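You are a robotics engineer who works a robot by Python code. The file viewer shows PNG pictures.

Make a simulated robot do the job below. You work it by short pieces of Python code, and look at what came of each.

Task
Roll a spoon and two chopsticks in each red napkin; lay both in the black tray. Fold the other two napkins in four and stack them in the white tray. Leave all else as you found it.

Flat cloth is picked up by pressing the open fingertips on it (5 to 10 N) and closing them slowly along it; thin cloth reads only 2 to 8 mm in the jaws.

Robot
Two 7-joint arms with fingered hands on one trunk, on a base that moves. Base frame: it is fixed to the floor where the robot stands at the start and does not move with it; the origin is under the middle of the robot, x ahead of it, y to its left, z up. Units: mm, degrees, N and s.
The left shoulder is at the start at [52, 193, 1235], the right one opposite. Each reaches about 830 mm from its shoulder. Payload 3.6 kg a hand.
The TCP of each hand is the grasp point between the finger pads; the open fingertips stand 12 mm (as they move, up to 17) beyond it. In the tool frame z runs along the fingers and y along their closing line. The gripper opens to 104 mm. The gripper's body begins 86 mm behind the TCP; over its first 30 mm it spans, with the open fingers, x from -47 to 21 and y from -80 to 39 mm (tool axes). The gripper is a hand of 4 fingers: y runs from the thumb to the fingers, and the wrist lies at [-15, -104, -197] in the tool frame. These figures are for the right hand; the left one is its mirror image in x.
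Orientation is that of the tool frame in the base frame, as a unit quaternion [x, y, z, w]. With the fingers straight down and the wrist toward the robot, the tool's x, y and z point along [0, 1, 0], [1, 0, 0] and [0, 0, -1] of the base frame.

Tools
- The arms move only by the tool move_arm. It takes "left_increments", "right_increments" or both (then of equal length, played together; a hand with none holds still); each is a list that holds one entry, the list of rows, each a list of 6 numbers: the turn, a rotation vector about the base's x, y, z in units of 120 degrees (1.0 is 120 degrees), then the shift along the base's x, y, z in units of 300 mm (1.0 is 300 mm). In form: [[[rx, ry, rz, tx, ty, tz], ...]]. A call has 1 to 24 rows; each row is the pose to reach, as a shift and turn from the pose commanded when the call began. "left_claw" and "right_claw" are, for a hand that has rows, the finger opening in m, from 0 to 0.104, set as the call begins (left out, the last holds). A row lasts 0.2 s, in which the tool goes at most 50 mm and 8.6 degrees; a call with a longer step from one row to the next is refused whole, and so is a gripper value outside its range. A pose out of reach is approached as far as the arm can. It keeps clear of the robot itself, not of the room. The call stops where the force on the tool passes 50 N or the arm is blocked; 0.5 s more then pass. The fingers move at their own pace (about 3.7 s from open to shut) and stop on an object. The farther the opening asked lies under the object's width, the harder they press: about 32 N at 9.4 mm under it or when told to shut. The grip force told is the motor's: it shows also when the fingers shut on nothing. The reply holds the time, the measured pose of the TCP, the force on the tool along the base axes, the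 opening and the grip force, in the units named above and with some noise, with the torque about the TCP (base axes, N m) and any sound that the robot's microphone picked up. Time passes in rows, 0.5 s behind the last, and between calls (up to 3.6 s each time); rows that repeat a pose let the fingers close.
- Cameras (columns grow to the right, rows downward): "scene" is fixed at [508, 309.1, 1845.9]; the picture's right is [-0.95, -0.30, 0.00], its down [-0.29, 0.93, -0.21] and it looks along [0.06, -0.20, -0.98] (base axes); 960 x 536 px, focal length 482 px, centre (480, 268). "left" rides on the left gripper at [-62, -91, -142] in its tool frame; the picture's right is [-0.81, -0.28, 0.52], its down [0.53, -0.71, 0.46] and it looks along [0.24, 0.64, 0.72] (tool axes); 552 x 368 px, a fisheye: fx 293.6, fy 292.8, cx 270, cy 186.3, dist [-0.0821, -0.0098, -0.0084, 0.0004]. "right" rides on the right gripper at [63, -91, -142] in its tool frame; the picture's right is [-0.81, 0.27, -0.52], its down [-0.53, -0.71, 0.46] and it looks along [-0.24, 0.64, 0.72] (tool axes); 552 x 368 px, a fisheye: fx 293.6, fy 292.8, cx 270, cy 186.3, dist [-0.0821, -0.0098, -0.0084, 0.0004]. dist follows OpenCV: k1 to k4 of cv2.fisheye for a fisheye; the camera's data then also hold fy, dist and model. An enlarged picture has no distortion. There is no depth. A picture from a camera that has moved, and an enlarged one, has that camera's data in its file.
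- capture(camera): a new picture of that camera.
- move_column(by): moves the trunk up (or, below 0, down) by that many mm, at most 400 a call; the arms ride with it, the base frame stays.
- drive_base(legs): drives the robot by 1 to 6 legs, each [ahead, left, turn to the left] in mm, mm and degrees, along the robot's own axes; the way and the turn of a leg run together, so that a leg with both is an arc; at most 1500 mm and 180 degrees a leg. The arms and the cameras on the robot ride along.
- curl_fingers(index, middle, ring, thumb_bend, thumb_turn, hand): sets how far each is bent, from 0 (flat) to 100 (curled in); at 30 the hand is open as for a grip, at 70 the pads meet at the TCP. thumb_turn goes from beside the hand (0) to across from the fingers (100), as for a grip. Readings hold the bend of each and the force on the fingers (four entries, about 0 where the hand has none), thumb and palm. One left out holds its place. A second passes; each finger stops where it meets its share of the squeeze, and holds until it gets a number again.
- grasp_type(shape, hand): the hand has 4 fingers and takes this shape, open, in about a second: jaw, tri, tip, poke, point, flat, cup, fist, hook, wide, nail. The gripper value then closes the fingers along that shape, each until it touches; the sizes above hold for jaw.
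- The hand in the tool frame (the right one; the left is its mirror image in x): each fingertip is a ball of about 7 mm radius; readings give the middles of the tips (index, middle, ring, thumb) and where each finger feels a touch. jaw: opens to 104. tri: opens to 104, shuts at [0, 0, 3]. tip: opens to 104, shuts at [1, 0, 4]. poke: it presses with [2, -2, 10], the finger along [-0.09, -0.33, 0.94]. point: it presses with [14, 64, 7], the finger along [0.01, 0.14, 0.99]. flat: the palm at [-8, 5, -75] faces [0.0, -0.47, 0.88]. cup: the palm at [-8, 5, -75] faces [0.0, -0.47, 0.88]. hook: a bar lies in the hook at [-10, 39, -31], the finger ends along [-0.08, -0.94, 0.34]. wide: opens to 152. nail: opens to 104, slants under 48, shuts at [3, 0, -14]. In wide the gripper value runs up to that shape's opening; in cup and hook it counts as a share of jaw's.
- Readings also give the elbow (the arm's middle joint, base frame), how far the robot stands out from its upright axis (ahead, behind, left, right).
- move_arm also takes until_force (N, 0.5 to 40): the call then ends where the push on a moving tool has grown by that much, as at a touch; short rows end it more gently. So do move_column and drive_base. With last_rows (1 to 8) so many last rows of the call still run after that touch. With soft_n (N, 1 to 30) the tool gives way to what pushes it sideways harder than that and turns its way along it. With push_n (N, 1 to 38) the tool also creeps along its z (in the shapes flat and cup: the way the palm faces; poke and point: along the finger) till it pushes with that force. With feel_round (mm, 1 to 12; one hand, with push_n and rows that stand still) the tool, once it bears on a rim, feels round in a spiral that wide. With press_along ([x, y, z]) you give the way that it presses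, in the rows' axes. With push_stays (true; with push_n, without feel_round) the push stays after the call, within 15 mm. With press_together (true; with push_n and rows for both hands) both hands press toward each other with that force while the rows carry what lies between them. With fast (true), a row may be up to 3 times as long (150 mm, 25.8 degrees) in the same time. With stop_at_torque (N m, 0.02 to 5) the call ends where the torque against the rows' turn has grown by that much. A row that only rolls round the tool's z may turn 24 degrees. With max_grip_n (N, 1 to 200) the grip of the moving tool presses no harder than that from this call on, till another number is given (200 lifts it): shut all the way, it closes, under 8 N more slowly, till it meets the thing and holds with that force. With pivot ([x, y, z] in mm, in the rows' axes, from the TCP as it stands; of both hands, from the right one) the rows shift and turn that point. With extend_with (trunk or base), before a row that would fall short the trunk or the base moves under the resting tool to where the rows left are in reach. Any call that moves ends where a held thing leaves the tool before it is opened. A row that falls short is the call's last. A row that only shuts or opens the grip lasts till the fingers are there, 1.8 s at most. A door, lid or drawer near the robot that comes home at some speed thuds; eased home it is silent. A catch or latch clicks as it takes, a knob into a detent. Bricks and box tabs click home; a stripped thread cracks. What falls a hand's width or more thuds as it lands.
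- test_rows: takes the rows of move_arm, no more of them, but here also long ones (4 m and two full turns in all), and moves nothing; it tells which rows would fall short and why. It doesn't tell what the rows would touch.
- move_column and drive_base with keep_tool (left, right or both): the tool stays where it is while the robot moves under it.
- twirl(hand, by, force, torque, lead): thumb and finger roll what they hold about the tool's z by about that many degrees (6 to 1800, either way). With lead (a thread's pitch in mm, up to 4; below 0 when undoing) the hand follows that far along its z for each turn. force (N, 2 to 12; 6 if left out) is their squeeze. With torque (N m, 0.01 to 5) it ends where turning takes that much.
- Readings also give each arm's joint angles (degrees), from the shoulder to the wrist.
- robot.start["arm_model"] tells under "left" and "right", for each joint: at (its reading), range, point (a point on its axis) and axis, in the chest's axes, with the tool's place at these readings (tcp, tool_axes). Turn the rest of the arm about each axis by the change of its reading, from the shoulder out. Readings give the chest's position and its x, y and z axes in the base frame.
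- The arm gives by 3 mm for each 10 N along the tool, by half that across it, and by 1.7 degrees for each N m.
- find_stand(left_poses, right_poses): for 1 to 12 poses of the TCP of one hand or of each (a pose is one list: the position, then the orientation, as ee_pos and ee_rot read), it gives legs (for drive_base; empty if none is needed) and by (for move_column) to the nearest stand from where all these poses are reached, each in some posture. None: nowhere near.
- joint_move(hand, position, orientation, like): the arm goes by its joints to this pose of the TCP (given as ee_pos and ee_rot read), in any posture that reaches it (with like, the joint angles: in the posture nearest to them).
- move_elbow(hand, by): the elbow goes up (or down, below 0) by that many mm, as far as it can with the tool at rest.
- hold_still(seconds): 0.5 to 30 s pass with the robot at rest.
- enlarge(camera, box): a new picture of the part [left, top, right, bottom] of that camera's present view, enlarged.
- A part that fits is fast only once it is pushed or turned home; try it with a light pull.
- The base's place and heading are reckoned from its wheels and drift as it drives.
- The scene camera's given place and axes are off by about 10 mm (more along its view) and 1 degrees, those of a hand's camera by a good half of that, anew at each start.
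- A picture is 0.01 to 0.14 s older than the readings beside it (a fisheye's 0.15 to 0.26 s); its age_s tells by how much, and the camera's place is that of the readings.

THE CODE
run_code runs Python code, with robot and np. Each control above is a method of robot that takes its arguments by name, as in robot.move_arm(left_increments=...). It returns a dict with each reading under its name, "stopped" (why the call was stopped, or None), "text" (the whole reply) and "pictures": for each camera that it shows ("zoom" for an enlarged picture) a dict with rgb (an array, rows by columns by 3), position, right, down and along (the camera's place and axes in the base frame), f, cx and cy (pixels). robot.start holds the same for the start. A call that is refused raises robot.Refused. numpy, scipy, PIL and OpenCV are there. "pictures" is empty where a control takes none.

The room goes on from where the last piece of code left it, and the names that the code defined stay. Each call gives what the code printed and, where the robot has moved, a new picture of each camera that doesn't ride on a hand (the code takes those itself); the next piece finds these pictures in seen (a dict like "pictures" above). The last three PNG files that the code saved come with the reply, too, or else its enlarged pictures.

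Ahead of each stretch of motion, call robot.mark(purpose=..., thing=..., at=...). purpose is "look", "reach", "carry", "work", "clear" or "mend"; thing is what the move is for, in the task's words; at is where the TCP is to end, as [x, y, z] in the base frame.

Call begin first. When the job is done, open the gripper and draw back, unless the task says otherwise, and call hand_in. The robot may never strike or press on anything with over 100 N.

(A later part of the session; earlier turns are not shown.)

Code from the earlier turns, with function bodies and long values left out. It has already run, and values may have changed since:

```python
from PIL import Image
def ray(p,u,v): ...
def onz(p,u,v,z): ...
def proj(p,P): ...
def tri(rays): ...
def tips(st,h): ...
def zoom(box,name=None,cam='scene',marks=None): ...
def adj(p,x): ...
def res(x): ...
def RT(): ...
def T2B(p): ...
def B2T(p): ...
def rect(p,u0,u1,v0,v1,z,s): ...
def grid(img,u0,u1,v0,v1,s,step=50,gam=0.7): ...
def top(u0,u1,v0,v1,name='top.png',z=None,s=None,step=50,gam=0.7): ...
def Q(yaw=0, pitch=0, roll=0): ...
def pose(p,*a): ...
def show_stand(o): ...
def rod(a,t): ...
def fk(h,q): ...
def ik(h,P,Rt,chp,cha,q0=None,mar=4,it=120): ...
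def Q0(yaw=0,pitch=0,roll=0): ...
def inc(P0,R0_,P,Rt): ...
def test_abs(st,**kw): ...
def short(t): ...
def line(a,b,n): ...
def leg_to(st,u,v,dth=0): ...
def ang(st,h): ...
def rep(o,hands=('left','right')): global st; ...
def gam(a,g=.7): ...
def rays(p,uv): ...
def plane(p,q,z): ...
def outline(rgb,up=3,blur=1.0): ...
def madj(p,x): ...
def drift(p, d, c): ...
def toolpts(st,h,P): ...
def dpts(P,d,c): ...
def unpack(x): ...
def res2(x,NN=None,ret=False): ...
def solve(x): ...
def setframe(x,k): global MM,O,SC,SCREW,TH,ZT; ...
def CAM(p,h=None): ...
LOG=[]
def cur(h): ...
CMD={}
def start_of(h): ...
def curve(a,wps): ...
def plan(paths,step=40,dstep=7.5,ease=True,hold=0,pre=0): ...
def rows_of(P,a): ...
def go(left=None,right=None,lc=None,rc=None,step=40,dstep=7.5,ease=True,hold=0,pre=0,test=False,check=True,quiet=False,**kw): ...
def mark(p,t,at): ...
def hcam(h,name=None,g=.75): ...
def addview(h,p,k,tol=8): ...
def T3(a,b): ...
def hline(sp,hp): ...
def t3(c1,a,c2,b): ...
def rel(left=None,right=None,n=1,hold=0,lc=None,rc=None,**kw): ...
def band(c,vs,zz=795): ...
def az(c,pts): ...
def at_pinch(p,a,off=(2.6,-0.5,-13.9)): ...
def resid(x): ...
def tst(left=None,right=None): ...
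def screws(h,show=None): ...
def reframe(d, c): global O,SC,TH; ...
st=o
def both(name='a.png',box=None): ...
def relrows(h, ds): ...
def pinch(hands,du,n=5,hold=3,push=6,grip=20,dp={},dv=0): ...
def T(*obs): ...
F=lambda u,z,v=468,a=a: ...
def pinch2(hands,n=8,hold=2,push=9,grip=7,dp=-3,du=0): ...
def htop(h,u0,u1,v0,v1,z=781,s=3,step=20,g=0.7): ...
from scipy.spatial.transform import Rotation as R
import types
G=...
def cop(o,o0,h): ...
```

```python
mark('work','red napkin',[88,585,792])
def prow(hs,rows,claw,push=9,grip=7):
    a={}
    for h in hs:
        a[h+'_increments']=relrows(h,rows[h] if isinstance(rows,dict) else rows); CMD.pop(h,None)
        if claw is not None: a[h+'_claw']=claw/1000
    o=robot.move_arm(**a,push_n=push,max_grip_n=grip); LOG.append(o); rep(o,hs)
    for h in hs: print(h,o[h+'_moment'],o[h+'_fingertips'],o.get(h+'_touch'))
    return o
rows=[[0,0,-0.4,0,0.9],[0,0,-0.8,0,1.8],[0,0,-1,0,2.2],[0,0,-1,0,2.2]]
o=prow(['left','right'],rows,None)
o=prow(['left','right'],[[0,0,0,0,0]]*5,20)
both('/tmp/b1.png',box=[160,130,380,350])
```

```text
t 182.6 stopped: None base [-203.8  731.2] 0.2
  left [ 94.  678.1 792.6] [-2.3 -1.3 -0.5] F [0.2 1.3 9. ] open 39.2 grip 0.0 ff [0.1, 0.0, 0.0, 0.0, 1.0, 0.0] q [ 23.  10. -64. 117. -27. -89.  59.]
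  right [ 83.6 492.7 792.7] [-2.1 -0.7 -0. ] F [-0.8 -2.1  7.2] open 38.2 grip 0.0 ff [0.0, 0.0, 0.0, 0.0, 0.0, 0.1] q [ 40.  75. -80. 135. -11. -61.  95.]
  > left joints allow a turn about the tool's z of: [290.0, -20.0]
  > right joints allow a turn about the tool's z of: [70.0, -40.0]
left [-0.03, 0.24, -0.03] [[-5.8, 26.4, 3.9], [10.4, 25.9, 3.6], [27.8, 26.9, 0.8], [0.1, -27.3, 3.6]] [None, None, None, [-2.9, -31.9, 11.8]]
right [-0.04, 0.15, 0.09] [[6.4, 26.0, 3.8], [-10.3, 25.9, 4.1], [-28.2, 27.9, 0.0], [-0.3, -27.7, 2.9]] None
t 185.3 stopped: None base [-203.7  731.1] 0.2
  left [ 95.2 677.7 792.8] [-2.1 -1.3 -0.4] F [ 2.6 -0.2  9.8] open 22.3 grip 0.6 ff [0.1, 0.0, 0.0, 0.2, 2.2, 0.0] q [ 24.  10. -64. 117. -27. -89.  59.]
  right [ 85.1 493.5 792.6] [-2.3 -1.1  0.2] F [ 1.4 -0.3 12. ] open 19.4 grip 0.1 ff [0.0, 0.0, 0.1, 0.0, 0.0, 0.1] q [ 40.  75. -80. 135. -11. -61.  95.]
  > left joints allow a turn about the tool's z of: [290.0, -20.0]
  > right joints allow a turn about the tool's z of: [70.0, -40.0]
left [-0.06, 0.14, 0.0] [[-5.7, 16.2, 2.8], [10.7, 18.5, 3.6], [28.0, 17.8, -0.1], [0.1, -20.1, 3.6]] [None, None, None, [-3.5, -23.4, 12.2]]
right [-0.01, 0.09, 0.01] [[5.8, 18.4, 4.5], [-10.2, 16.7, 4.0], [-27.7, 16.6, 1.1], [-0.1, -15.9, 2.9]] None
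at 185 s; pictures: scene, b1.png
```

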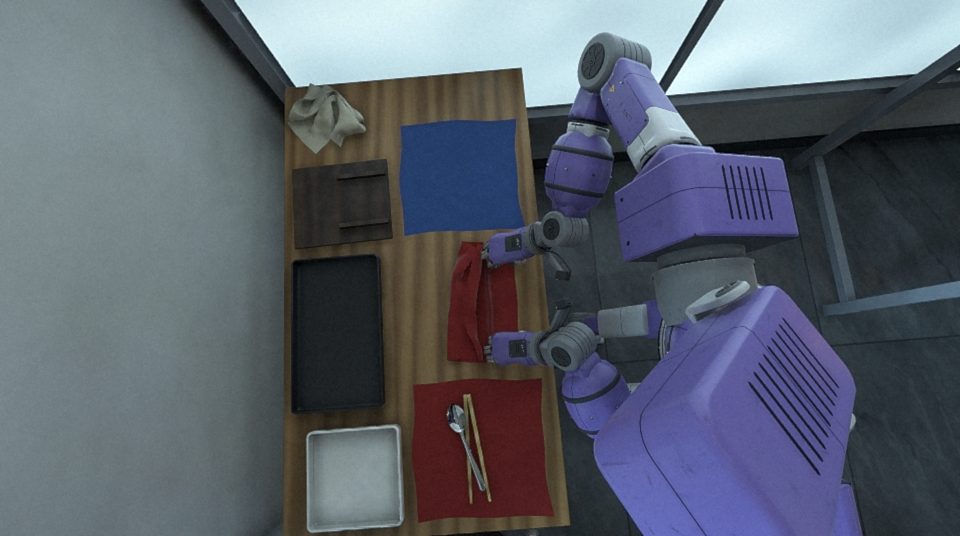

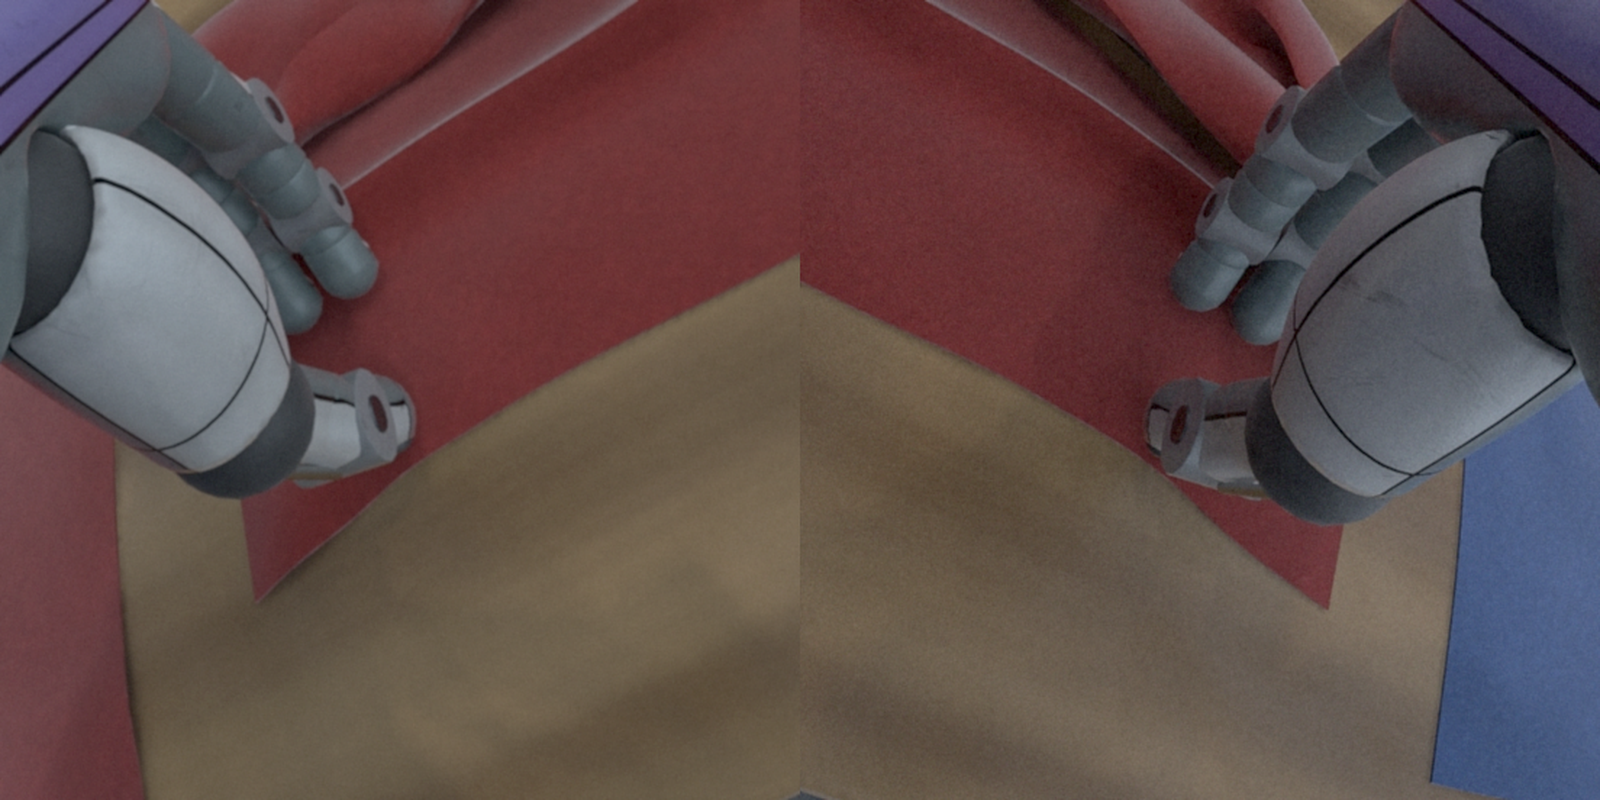

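```python
def cop(o,o0,h):
    F1=np.array(o[h+'_force'])-np.array(o0[h+'_force'])
    M=np.array(o[h+'_moment'])-np.array(o0[h+'_moment'])
    Rt=R.from_quat(o[h+'_ee_rot'])
    Ft=Rt.inv().apply(F1);Mt=Rt.inv().apply(M)*1000
    z=12.
    y=(Mt[0]+z*Ft[1])/Ft[2]; x=(z*Ft[0]-Mt[1])/Ft[2]
    return 'cop x %.0f y %.0f  F %s M %s M0 %s'%(x,y,Ft.round(1).tolist(),o[h+'_moment'],o0[h+'_moment'])
for i,j,hs in [(57,56,'lr'),(61,60,'r'),(65,64,'r'),(74,73,'lr'),(78,77,'lr'),(79,77,'lr'),(80,77,'lr')]:
    for h in ['left','right']:
        if h[0] in hs:
            o=LOG[i]; ft=np.array(o[h+'_fingertips'])
            print(i,h,'z %.1f'%B2T(o[h+'_ee_pos'])[2],np.round(ang(o,h),1),'y',ft[:,1],'z',ft[:,2],cop(o,LOG[j],h))
a_=htop('left',20,200,560,760,s=4); b_=htop('right',20,200,420,620,s=4)
def side(ims,name):
    W_=Image.new('RGB',(sum(i.width for i in ims),max(i.height for i in ims)));x_=0
    for i in ims: W_.paste(i,(x_,0)); x_+=i.width
    W_.save(name)
side([a_,b_],'/tmp/h.png')
both('/tmp/b0.png')
```

```text
57 left z 792.2 [-3.6 -0.  -0.3] y [ 18.5  19.   19.2 -18.8] z [4.8 3.5 0.  3.5] cop x 3 y -20  F [-0.2, -0.6, -7.6] M [-0.01, 0.17, 0.02] M0 [0.02, 0.01, 0.01]
57 right z 791.9 [-3.4  0.2  0. ] y [ 18.2  18.1  14.5 -17.9] z [4.4 4.6 1.2 2.3] cop x 17 y 13  F [-0.7, -0.2, -5.9] M [0.05, -0.02, 0.01] M0 [-0.06, 0.02, 0.02]
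61 right z 792.4 [-3.4 -0.6  1.1] y [ 19.1  18.4  19.6 -19.1] z [4.7 3.7 0.1 3.2] cop x -0 y -19  F [-0.6, -0.3, -7.2] M [0.02, 0.12, 0.07] M0 [0.07, -0.01, 0.05]
65 right z 793.8 [-3.8 -2.3  0.6] y [ 25.9  26.9  25.4 -26.9] z [4.2 4.2 0.7 2.7] cop x 3 y -34  F [-0.2, -0.3, -8.2] M [-0.03, 0.25, 0.03] M0 [0.03, -0.03, 0.03]
74 left z 791.9 [-2.4 -0.9 -0.8] y [ 19.   18.3  20.4 -20.3] z [ 2.9  4.3 -0.3  2. ] cop x 0 y -22  F [0.6, -0.2, -10.6] M [-0.09, 0.22, -0.03] M0 [-0.02, -0.01, -0.01]
74 right z 792.5 [-2.7 -1.3  0.1] y [ 18.4  19.4  19.8 -20.4] z [ 3.4  3.8 -0.7  3.1] cop x 9 y -25  F [-1.1, -0.2, -8.4] M [-0.01, 0.18, 0.06] M0 [0.0, -0.04, 0.02]
78 left z 793.5 [-2.2 -3.1 -0.3] y [ 26.4  25.9  26.9 -25.7] z [3.9 3.6 0.8 2.6] cop x 0 y -29  F [1.0, -0.2, -8.2] M [-0.04, 0.2, -0.02] M0 [0.02, -0.03, 0.02]
78 right z 793.9 [-2.  -2.6  0.1] y [ 26.   25.9  27.9 -27.7] z [3.8 4.1 0.  2.9] cop x -3 y -38  F [-1.4, 0.2, -7.4] M [-0.11, 0.19, 0.06] M0 [0.02, -0.06, 0.02]
79 left z 792.6 [-2.3 -1.3 -0.5] y [ 26.4  25.9  26.9 -27.3] z [3.9 3.6 0.8 3.6] cop x 2 y -30  F [1.4, 0.5, -9.2] M [-0.03, 0.24, -0.03] M0 [0.02, -0.03, 0.02]
79 right z 792.7 [-2.1 -0.7 -0. ] y [ 26.   25.9  27.9 -27.7] z [3.8 4.1 0.  2.9] cop x 5 y -30  F [-1.9, -0.2, -7.2] M [-0.04, 0.15, 0.09] M0 [0.02, -0.06, 0.02]
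80 left z 792.8 [-2.1 -1.3 -0.4] y [ 16.2  18.5  17.8 -20.1] z [ 2.8  3.6 -0.1  3.6] cop x -2 y -22  F [0.0, 3.0, -9.9] M [-0.06, 0.14, 0.0] M0 [0.02, -0.03, 0.02]
80 right z 792.6 [-2.3 -1.1  0.2] y [ 18.4  16.7  16.6 -15.9] z [4.5 4.  1.1 2.9] cop x 2 y -15  F [-0.1, 2.1, -12.0] M [-0.01, 0.09, 0.01] M0 [0.02, -0.06, 0.02]
at 185 s; pictures: h.png, b0.png
```

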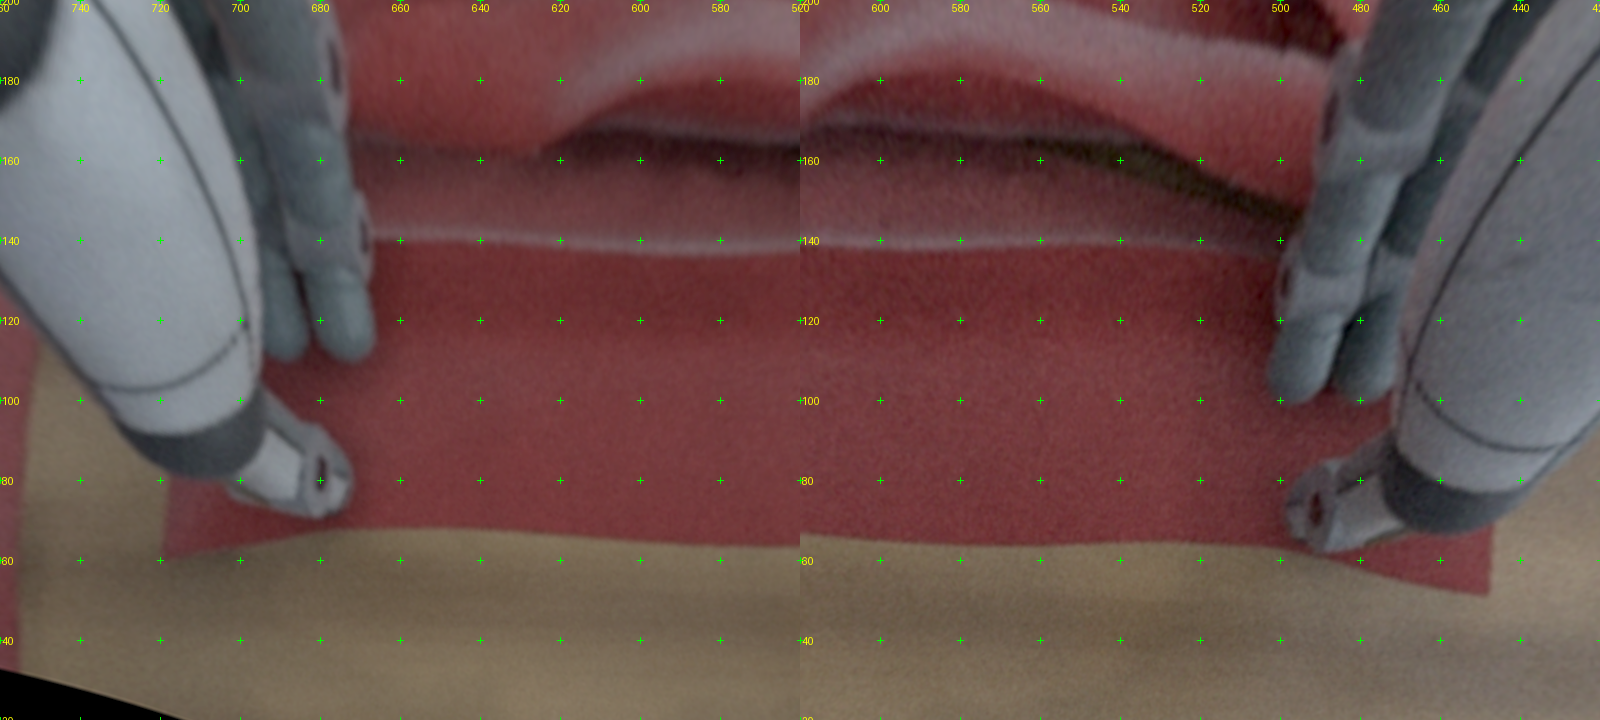

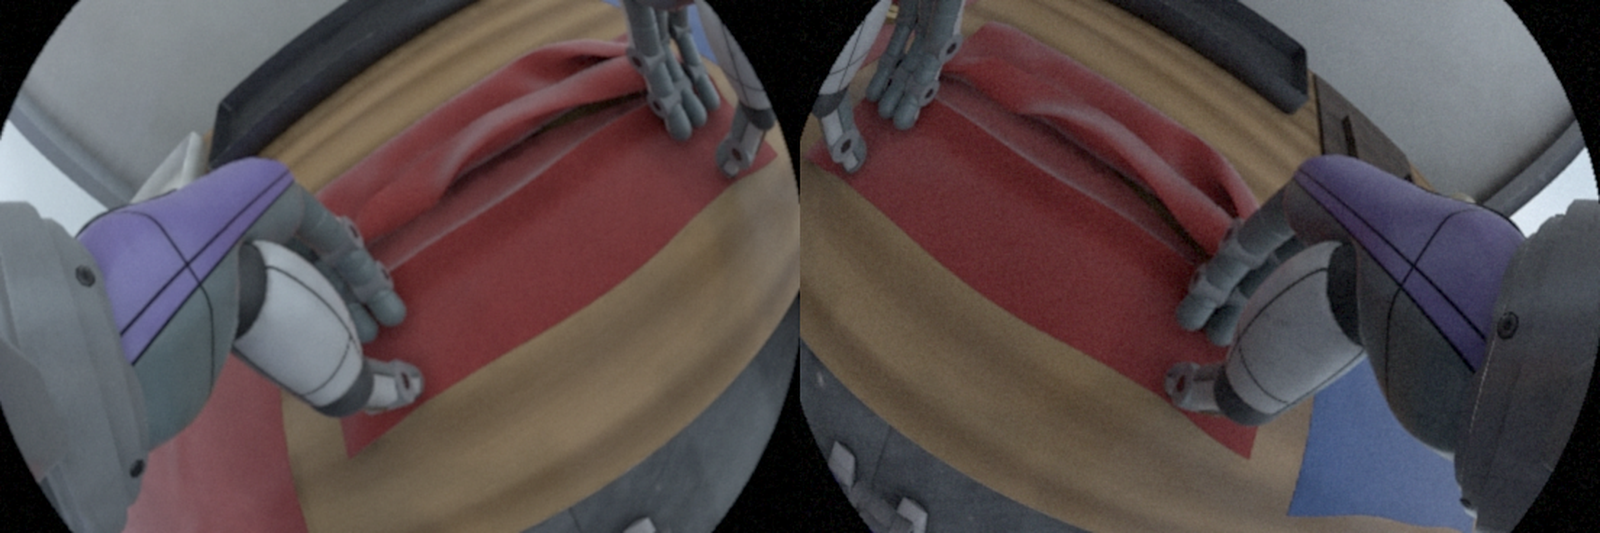

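```python
Z0=LOG[77]
o=prow(['left','right'],{'left':[[0,0,-0.3,0,1.4],[0,0,-0.5,0,2.8],[0,0,-0.5,0,2.8],[0,0,-0.5,0,2.8]],'right':[[0,0,-0.3,0,1.3],[0,0,-0.5,0,2.6],[0,0,-0.5,0,2.6],[0,0,-0.5,0,2.6]]},None)
for h in ['left','right']: print(cop(o,Z0,h))
both('/tmp/b1.png',box=[160,130,380,350])
```

```text
t 186.6 stopped: None base [-203.8  731.2] 0.2
  left [ 95.1 677.3 791.4] [-2.   1.1 -0.5] F [ 1.6  0.6 10.2] open 16.6 grip 0.3 ff [0.1, 0.0, 0.0, 0.0, 0.1, 0.1] q [ 24.  10. -63. 116. -24. -90.  58.]
  right [ 84.5 493.7 792.2] [-2.   1.6  0.3] F [ 0.5 -0.4  6.7] open 23.4 grip 0.1 ff [0.0, 0.0, 0.1, 0.0, 0.1, 0.0] q [ 42.  75. -80. 135.  -6. -60.  92.]
  > left joints allow a turn about the tool's z of: [280.0, -20.0]
  > right joints allow a turn about the tool's z of: [90.0, -40.0]
left [0.02, -0.06, -0.01] [[-5.8, 13.8, 3.3], [10.5, 13.1, 2.8], [27.5, 9.7, 0.6], [-0.3, -12.8, 1.9]] None
right [0.03, 0.01, 0.04] [[5.9, 16.7, 2.9], [-11.0, 16.7, 3.4], [-27.7, 16.6, 1.1], [-0.4, -21.1, 4.0]] None
cop x -2 y 1  F [0.7, 1.6, -10.4] M [0.02, -0.06, -0.01] M0 [0.02, -0.03, 0.02]
cop x 5 y -11  F [-0.2, 0.8, -6.7] M [0.03, 0.01, 0.04] M0 [0.02, -0.06, 0.02]
at 187 s; pictures: scene, b1.png
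```

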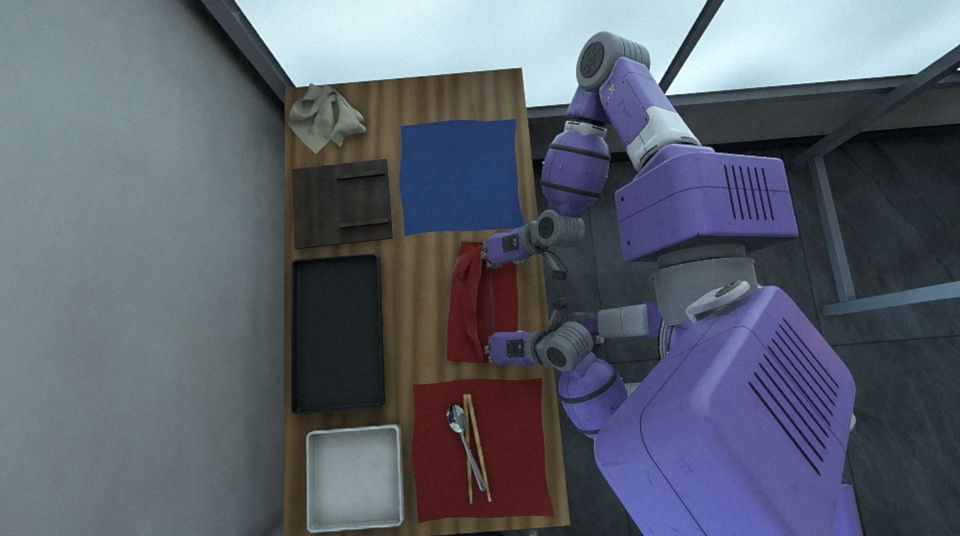

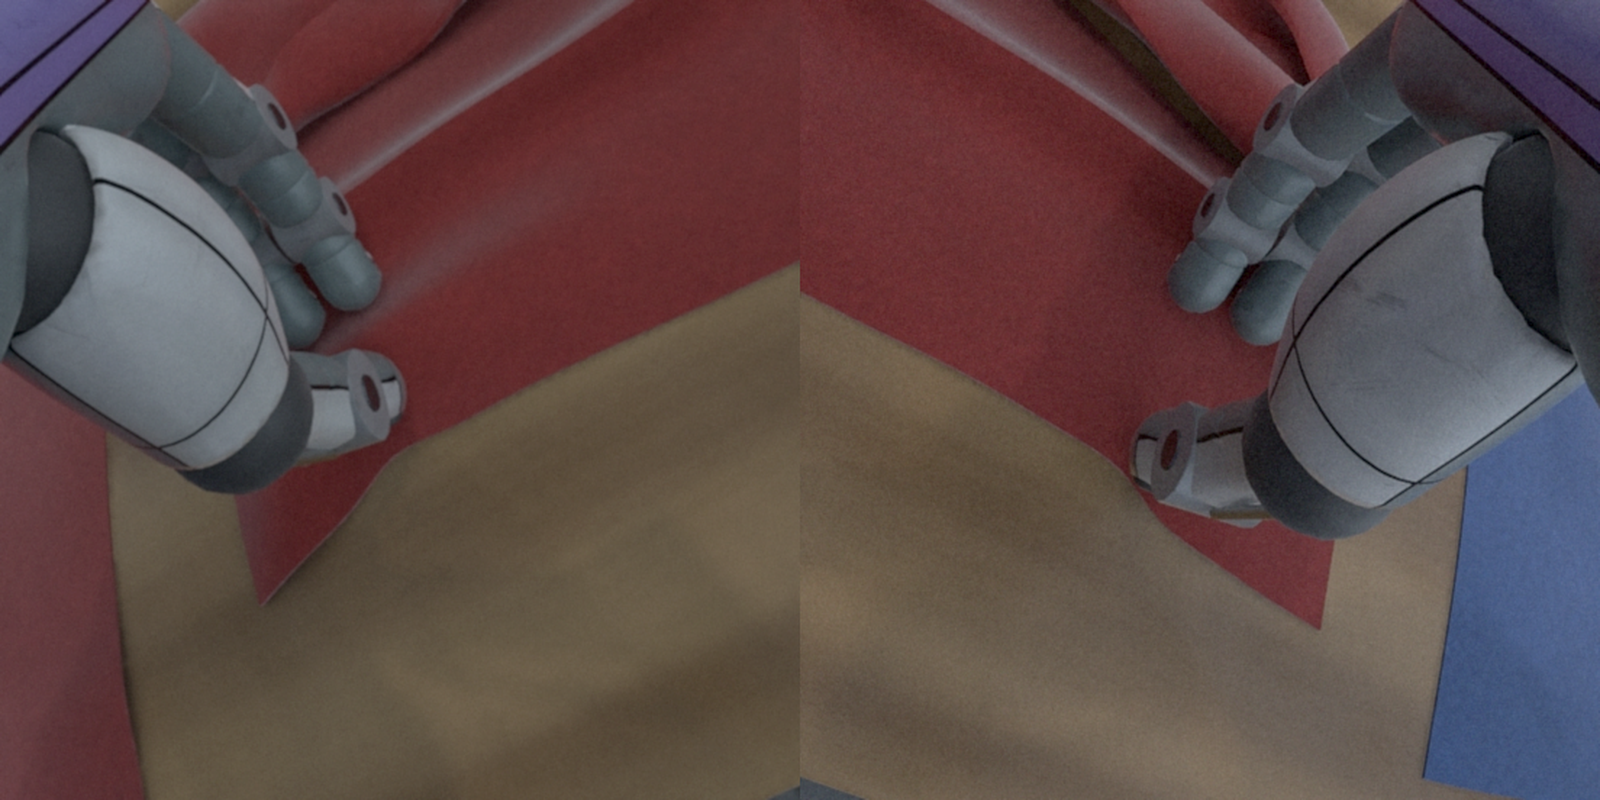

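```python
o=prow(['left','right'],{'left':[[0,0,0,0,0]]*8,'right':[[0,0,0,0,0.4]]*8},0)
for h in ['left','right']: print(cop(o,Z0,h))
both('/tmp/b1.png',box=[160,130,380,350])
```

```text
t 188.7 stopped: None base [-203.8  731.2] 0.2
  left [ 95.3 677.5 791.2] [-2.   1.1 -0.6] F [1.4 0.6 9.8] open 9.0 grip 6.9 ff [0.0, 0.1, 0.0, 0.0, 0.0, 0.0] q [ 24.  10. -63. 116. -24. -90.  58.]
  right [ 84.7 493.4 792.9] [-2.2  1.8 -0. ] F [-0.8  0.1  8.1] open 20.2 grip 0.1 ff [0.3, 0.1, 0.0, 0.0, 0.0, 0.0] q [ 42.  75. -80. 135.  -6. -61.  92.]
  > left joints allow a turn about the tool's z of: [280.0, -20.0]
  > right joints allow a turn about the tool's z of: [90.0, -40.0]
left [-0.03, -0.1, 0.02] [[-5.6, 8.7, 3.3], [11.2, 7.8, 3.1], [27.8, 6.1, -0.4], [0.7, -7.1, 0.8]] None
right [0.05, -0.19, 0.02] [[5.2, 16.7, 4.0], [-11.7, 16.9, 3.9], [-27.7, 16.6, 1.1], [1.0, -18.0, 2.9]] None
cop x -8 y 3  F [0.7, 1.4, -10.0] M [-0.03, -0.1, 0.02] M0 [0.02, -0.03, 0.02]
cop x -2 y 17  F [0.2, -0.6, -8.1] M [0.05, -0.19, 0.02] M0 [0.02, -0.06, 0.02]
at 190 s; pictures: scene, b1.png
```

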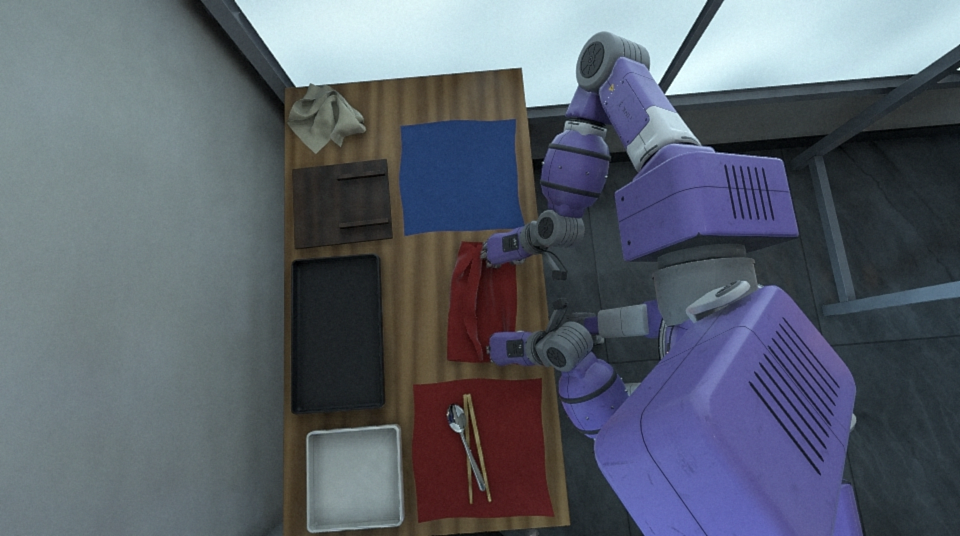

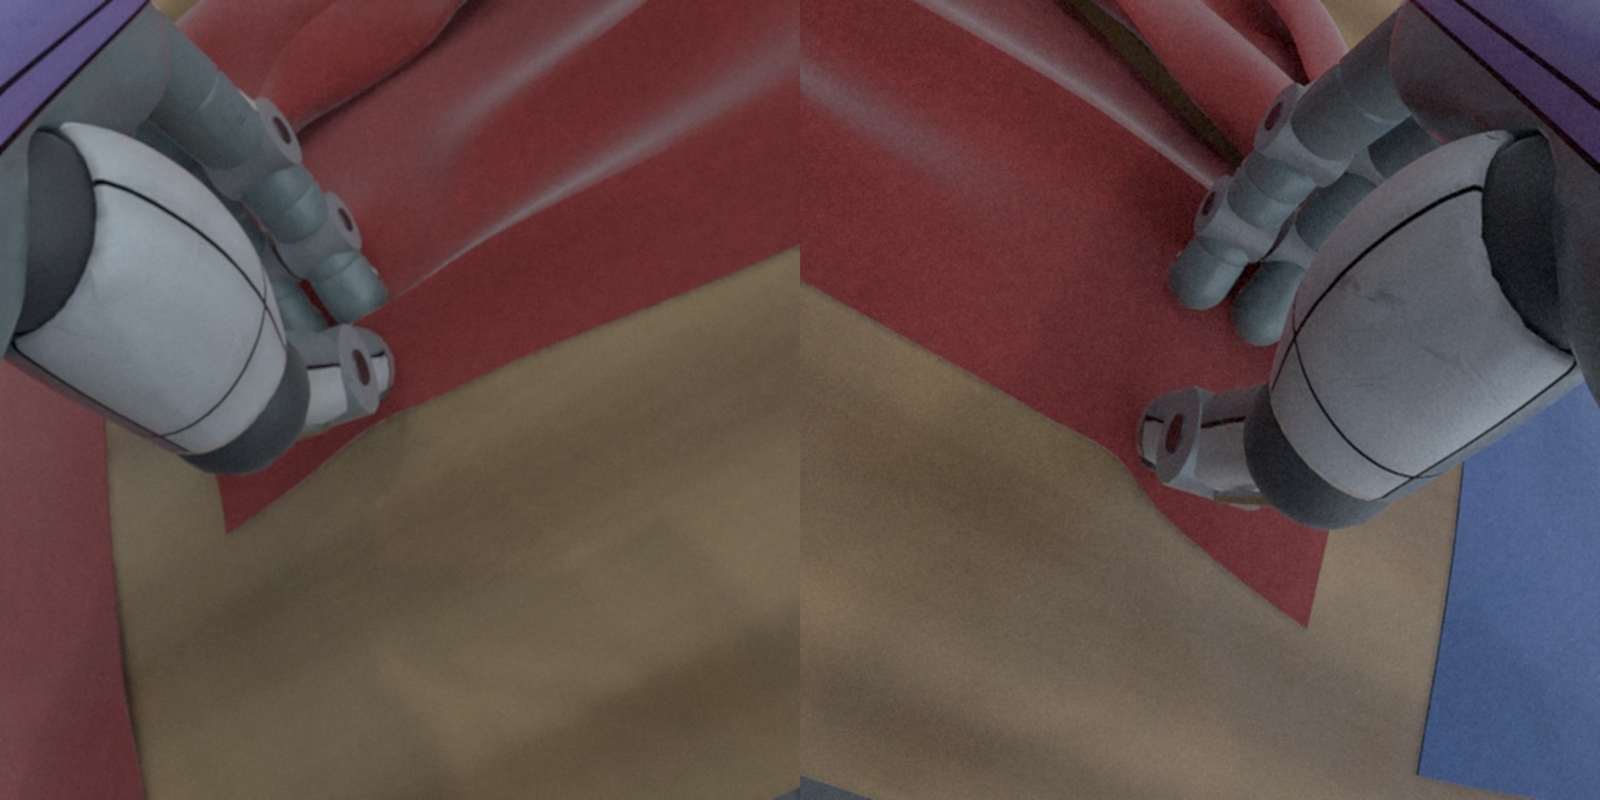

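```python
print(o['text'][-900:])
o=prow(['left','right'],{'left':[[0,0,0,0,0]]*6,'right':[[0,0,0,0,-0.7]]*6},0,push=8,grip=14)
for h in ['left','right']: print(cop(o,Z0,h))
both('/tmp/b1.png',box=[160,130,380,350])
```

```text
4.5, 792.9]
right_ee_rot: [0.58, 0.814, -0.013, -0.009]
right_force: [-0.8, -0.2, 8.1]
right_mean force: [-0.56, -0.61, 9.45]
right_moment: [0.05, -0.19, 0.02]
right_opening: 20.2
right_grip_force: 0.1
right_shape: jaw
right_bend: [62.0, 62.0, 62.0, 62.0, 100.0]
right_finger forces: [0.3, 0.1, 0.0, 0.0, 0.0, 0.0]
right_fingertips: [[5.2, 16.7, 4.0], [-11.7, 16.9, 3.9], [-27.7, 16.6, 1.1], [1.0, -18.0, 2.9]]
right_joint angles: [41.9, 74.6, -79.7, 134.7, -5.6, -61.0, 91.8]
right_elbow: [451.0, -225.0, 1134.0]
left joints allow a turn about the tool's z of: [280.0, -20.0]
right joints allow a turn about the tool's z of: [90.0, -40.0]
trunk travel left (down, up): [-463.0, 73.0]
robot x, y, heading: [187.3, 191.7, 21.4]
stands out: [350.0, 260.0, 290.0, 550.0]
chest position: [216.3, 205.8, 1242.9]
chest axes: [[0.8679, 0.3367, -0.3653], [-0.3618, 0.9323, -0.0003], [0.3405, 0.1325, 0.9309]]
t 193.4 stopped: None base [-203.8  731.2] 0.2
  left [ 94.8 677.9 792. ] [-2.   1.1 -0.6] F [1.2 0.7 9.9] open 2.9 grip 13.9 ff [0.0, 0.0, 0.0, 0.0, 0.0, 0.0] q [ 24.  10. -63. 116. -24. -90.  58.]
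  right [ 84.6 493.2 792.6] [-2.   1.3  0.3] F [-1.7 -0.5  9.1] open 20.2 grip 0.1 ff [0.4, 0.0, 0.0, 0.0, 0.0, 0.0] q [ 42.  75. -80. 135.  -7. -60.  92.]
  > left joints allow a turn about the tool's z of: [280.0, -20.0]
  > right joints allow a turn about the tool's z of: [90.0, -40.0]
left [0.01, -0.07, 0.03] [[-6.0, 9.2, 3.0], [10.1, 5.6, 3.4], [27.8, 3.8, 0.5], [-1.1, -6.3, 2.0]] None
right [0.12, -0.19, 0.01] [[5.2, 16.7, 4.0], [-11.7, 16.9, 3.9], [-27.7, 16.6, 1.1], [1.0, -18.0, 2.9]] [[9.9, 17.9, 12.0], None, None, None]
cop x -3 y 2  F [0.8, 1.2, -10.1] M [0.01, -0.07, 0.03] M0 [0.02, -0.03, 0.02]
cop x 6 y 19  F [-0.4, -1.4, -9.1] M [0.12, -0.19, 0.01] M0 [0.02, -0.06, 0.02]
at 193 s; pictures: scene, b1.png
```

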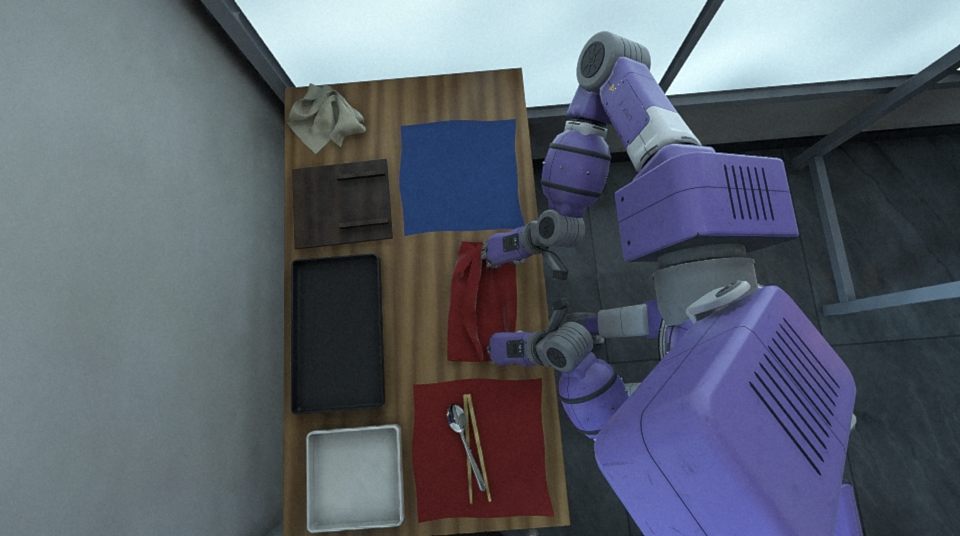

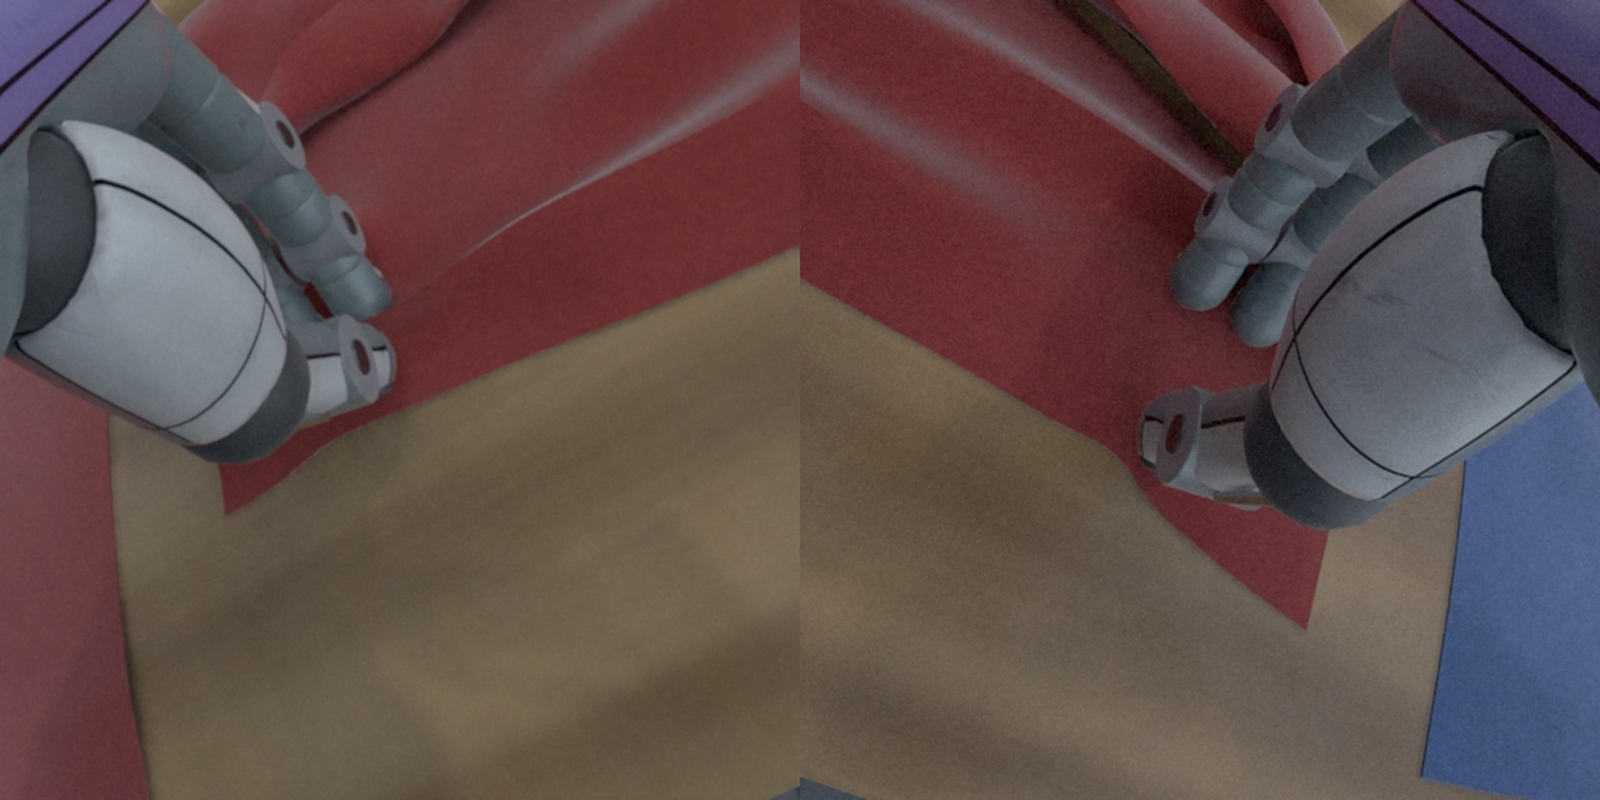

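```python
print(LOG[-1]['text'][:1500]); print('-----'); print(LOG[-2]['text'][:400])
for o_ in LOG[-6:]: print(o_['t'],o_['left_bend'],o_['right_bend'],o_['left_opening'],o_['right_opening'],o_['left_grip_force'],o_['right_grip_force'])
```

```text
t: 193.4
left_ee_pos: [485.0, 250.1, 792.0]
left_ee_rot: [0.579, 0.815, -0.011, -0.001]
left_force: [0.9, 1.1, 9.9]
left_mean force: [0.78, 0.07, 8.29]
left_moment: [0.01, -0.07, 0.03]
left_opening: 2.9
left_grip_force: 13.9
left_shape: jaw
left_bend: [70.0, 71.0, 71.0, 70.0, 100.0]
left_finger forces: [0.0, 0.0, 0.0, 0.0, 0.0, 0.0]
left_fingertips: [[-6.0, 9.2, 3.0], [10.1, 5.6, 3.4], [27.8, 3.8, 0.5], [-1.1, -6.3, 2.0]]
left_joint angles: [23.8, 9.5, -62.6, 116.5, -24.4, -90.4, 57.9]
left_elbow: [180.0, 426.0, 925.0]
right_ee_pos: [542.3, 74.3, 792.6]
right_ee_rot: [0.579, 0.815, -0.008, -0.009]
right_force: [-1.4, -1.1, 9.1]
right_mean force: [-1.19, -0.95, 7.79]
right_moment: [0.12, -0.19, 0.01]
right_opening: 20.2
right_grip_force: 0.1
right_shape: jaw
right_bend: [62.0, 63.0, 62.0, 62.0, 100.0]
right_finger forces: [0.4, 0.0, 0.0, 0.0, 0.0, 0.0]
right_fingertips: [[5.2, 16.7, 4.0], [-11.7, 16.9, 3.9], [-27.7, 16.6, 1.1], [1.0, -18.0, 2.9]]
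right_touch: [[9.9, 17.9, 12.0], -, -, -]
right_joint angles: [41.5, 74.8, -79.7, 134.6, -6.6, -60.5, 92.5]
right_elbow: [450.0, -225.0, 1134.0]
left joints allow a turn about the tool's z of: [280.0, -20.0]
right joints allow a turn about the tool's z of: [90.0, -40.0]
trunk travel left (down, up): [-463.0, 73.0]
robot x, y, heading: [187.3, 191.7, 21.4]
stands out: [350.0, 260.0, 290.0, 550.0]
chest position: [216.1, 205.7, 1243.0]
chest axes: [[0.868, 0.3367, -0.3651], [-0.3618, 0.9323, -0.0003], [0.3402, 0.1324, 0.931]]
-----
t: 188.7
left_ee_pos: [485.6, 249.9, 791.2]
left_ee_rot: [0.579, 0.815, -0.011, -0.001]
left_force: [1.1, 1.1, 9.8]
left_mean force: [1.4, 0.69, 9.08]
left_moment: [-0.03, -0.1, 0.02]
left_opening: 9.0
left_grip_force: 6.9
left_shape: jaw
left_bend: [70.0, 70.0, 70.0, 67.0, 100.0]
left_finger forces: [0.0, 0.1, 0.0, 0.0, 0.0, 0.0]
left_fingertips: [[-5.6, 8.7, 3.3], [11.2, 7.8, 3.1], [27.8, 6.1, -
181.5 [56.0, 55.0, 55.0, 55.0, 100.0] [56.0, 55.0, 55.0, 56.0, 100.0] 38.5 37.4 0.0 0.1
182.6 [56.0, 55.0, 55.0, 55.0, 100.0] [56.0, 55.0, 55.0, 55.0, 100.0] 39.2 38.2 0.0 0.0
185.3 [63.0, 62.0, 62.0, 61.0, 100.0] [61.0, 62.0, 62.0, 63.0, 100.0] 22.3 19.4 0.6 0.1
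186.6 [66.0, 67.0, 68.0, 64.0, 100.0] [63.0, 63.0, 62.0, 61.0, 100.0] 16.6 23.4 0.3 0.1
188.7 [70.0, 70.0, 70.0, 67.0, 100.0] [62.0, 62.0, 62.0, 62.0, 100.0] 9.0 20.2 6.9 0.1
193.4 [70.0, 71.0, 71.0, 70.0, 100.0] [62.0, 63.0, 62.0, 62.0, 100.0] 2.9 20.2 13.9 0.1
at 193 s; pictures: none, as the robot has not moved
```

```python
o=prow(['right'],[[0,0,0,0,-0.8]]*6,3,push=8,grip=14)
print(cop(o,Z0,'right'),o['right_bend'])
both('/tmp/b1.png',box=[160,130,380,350])
```

```text
t 195.1 stopped: None base [-203.8  731.2] 0.2
  right [ 84.  493.4 792.2] [-1.9  0.6  0.4] F [-0.8 -0.3  8.3] open 21.6 grip 0.1 ff [0.1, 0.0, 0.1, 0.0, 0.0, 0.0] q [ 41.  75. -80. 135.  -8. -60.  93.]
  > right joints allow a turn about the tool's z of: [90.0, -40.0]
right [0.11, -0.09, 0.04] [[6.4, 17.7, 4.3], [-11.7, 16.9, 3.9], [-27.7, 16.6, 1.1], [1.0, -18.0, 2.9]] None
cop x 9 y 8  F [-0.2, -0.4, -8.3] M [0.11, -0.09, 0.04] M0 [0.02, -0.06, 0.02] [62.0, 63.0, 62.0, 62.0, 100.0]
at 195 s; pictures: scene, b1.png
```

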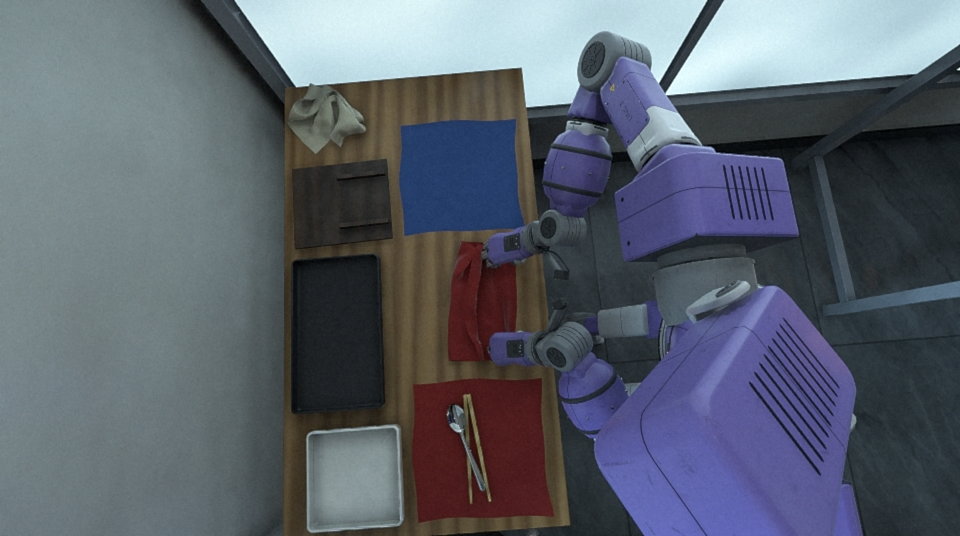

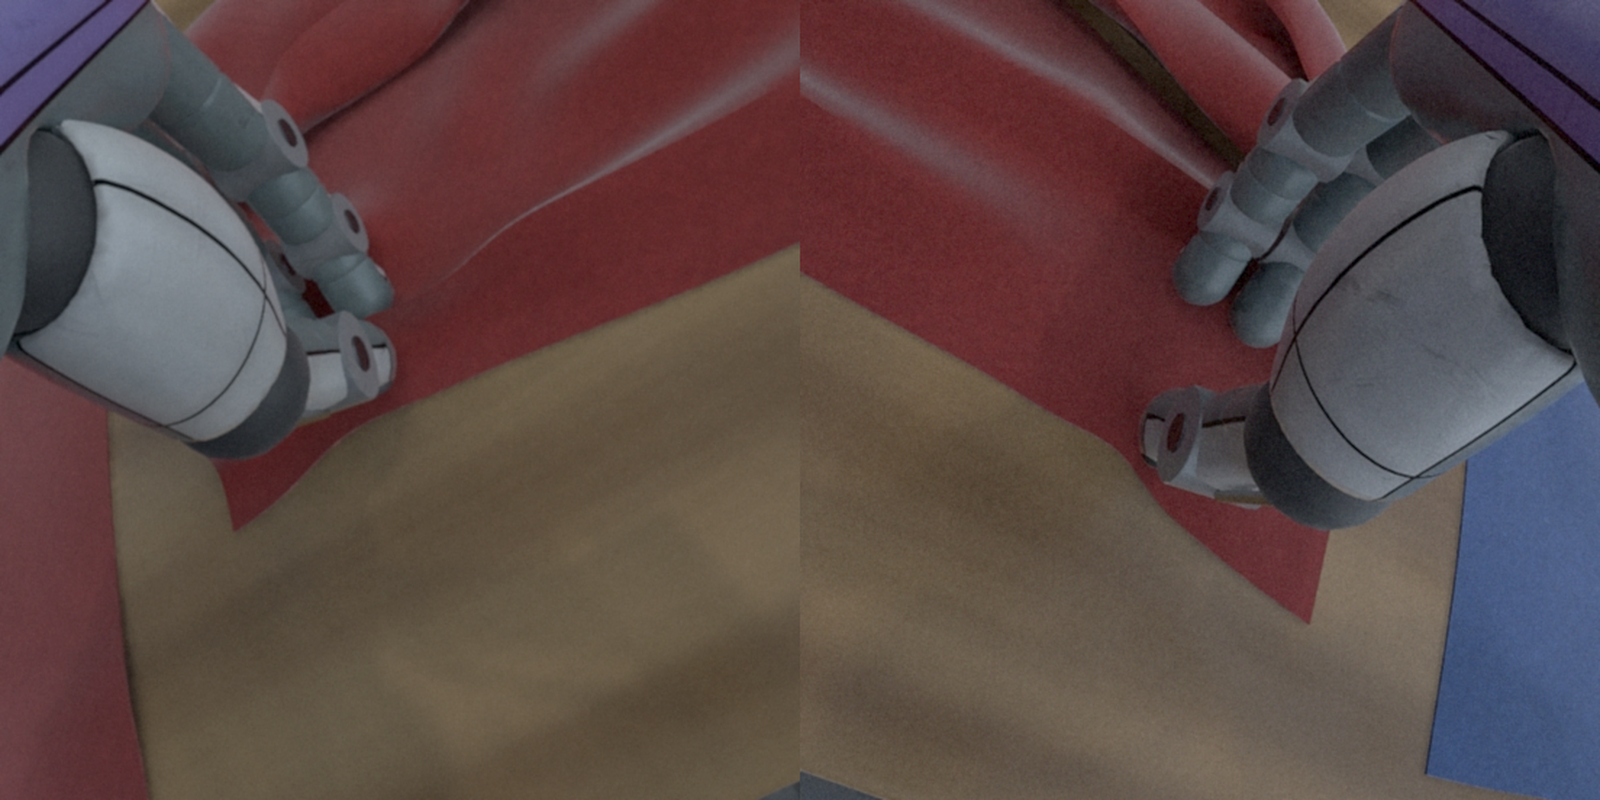

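```python
mark('mend','red napkin',[89,493,792])
CMD.pop('right',None)
o=go(right=[[84.5,493,799,-2,0.7,0],[90,493,799,-2,0.7,0],[90.5,493,794,-2,0.7,0]],rc=27,step=4,hold=1,max_grip_n=200)
Z0r=o
o=prow(['right'],[[0,0,0,0,0]]*4,None,push=8,grip=200)
print(cop(o,Z0r,'right'),o['right_bend'])
print(o['left_opening'],o['left_grip_force'],o['left_force'])
both('/tmp/b1.png',box=[160,130,380,350])
```

```text
t 196.6 stopped: None base [-203.7  731.1] 0.2
  right [ 90.8 492.2 792.7] [-2.4  0.8 -0.1] F [ 0.  -1.   3.7] open 27.4 grip 0.2 ff [0.0, 0.0, 0.0, 0.0, 0.0, 0.1] q [ 42.  74. -79. 134.  -6. -61.  92.]
  > right joints allow a turn about the tool's z of: [90.0, -40.0]
t 197.8 stopped: None base [-203.8  731.2] 0.2
  right [ 90.9 492.5 792.6] [-2.5  0.6 -0.1] F [-0.  -1.5  7.6] open 27.4 grip 0.1 ff [0.0, 0.0, 0.0, 0.0, 0.0, 0.0] q [ 42.  74. -79. 134.  -7. -61.  92.]
  > right joints allow a turn about the tool's z of: [90.0, -40.0]
right [0.12, -0.13, 0.02] [[5.5, 19.7, 4.1], [-11.2, 21.5, 4.2], [-27.9, 19.8, 0.7], [0.1, -22.8, 2.9]] None
cop x 2 y 6  F [-0.5, -0.1, -3.9] M [0.12, -0.13, 0.02] M0 [0.11, -0.11, 0.03] [60.0, 60.0, 59.0, 59.0, 100.0]
2.9 14.5 [-0.2, 1.2, 9.9]
at 198 s; pictures: scene, b1.png
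```

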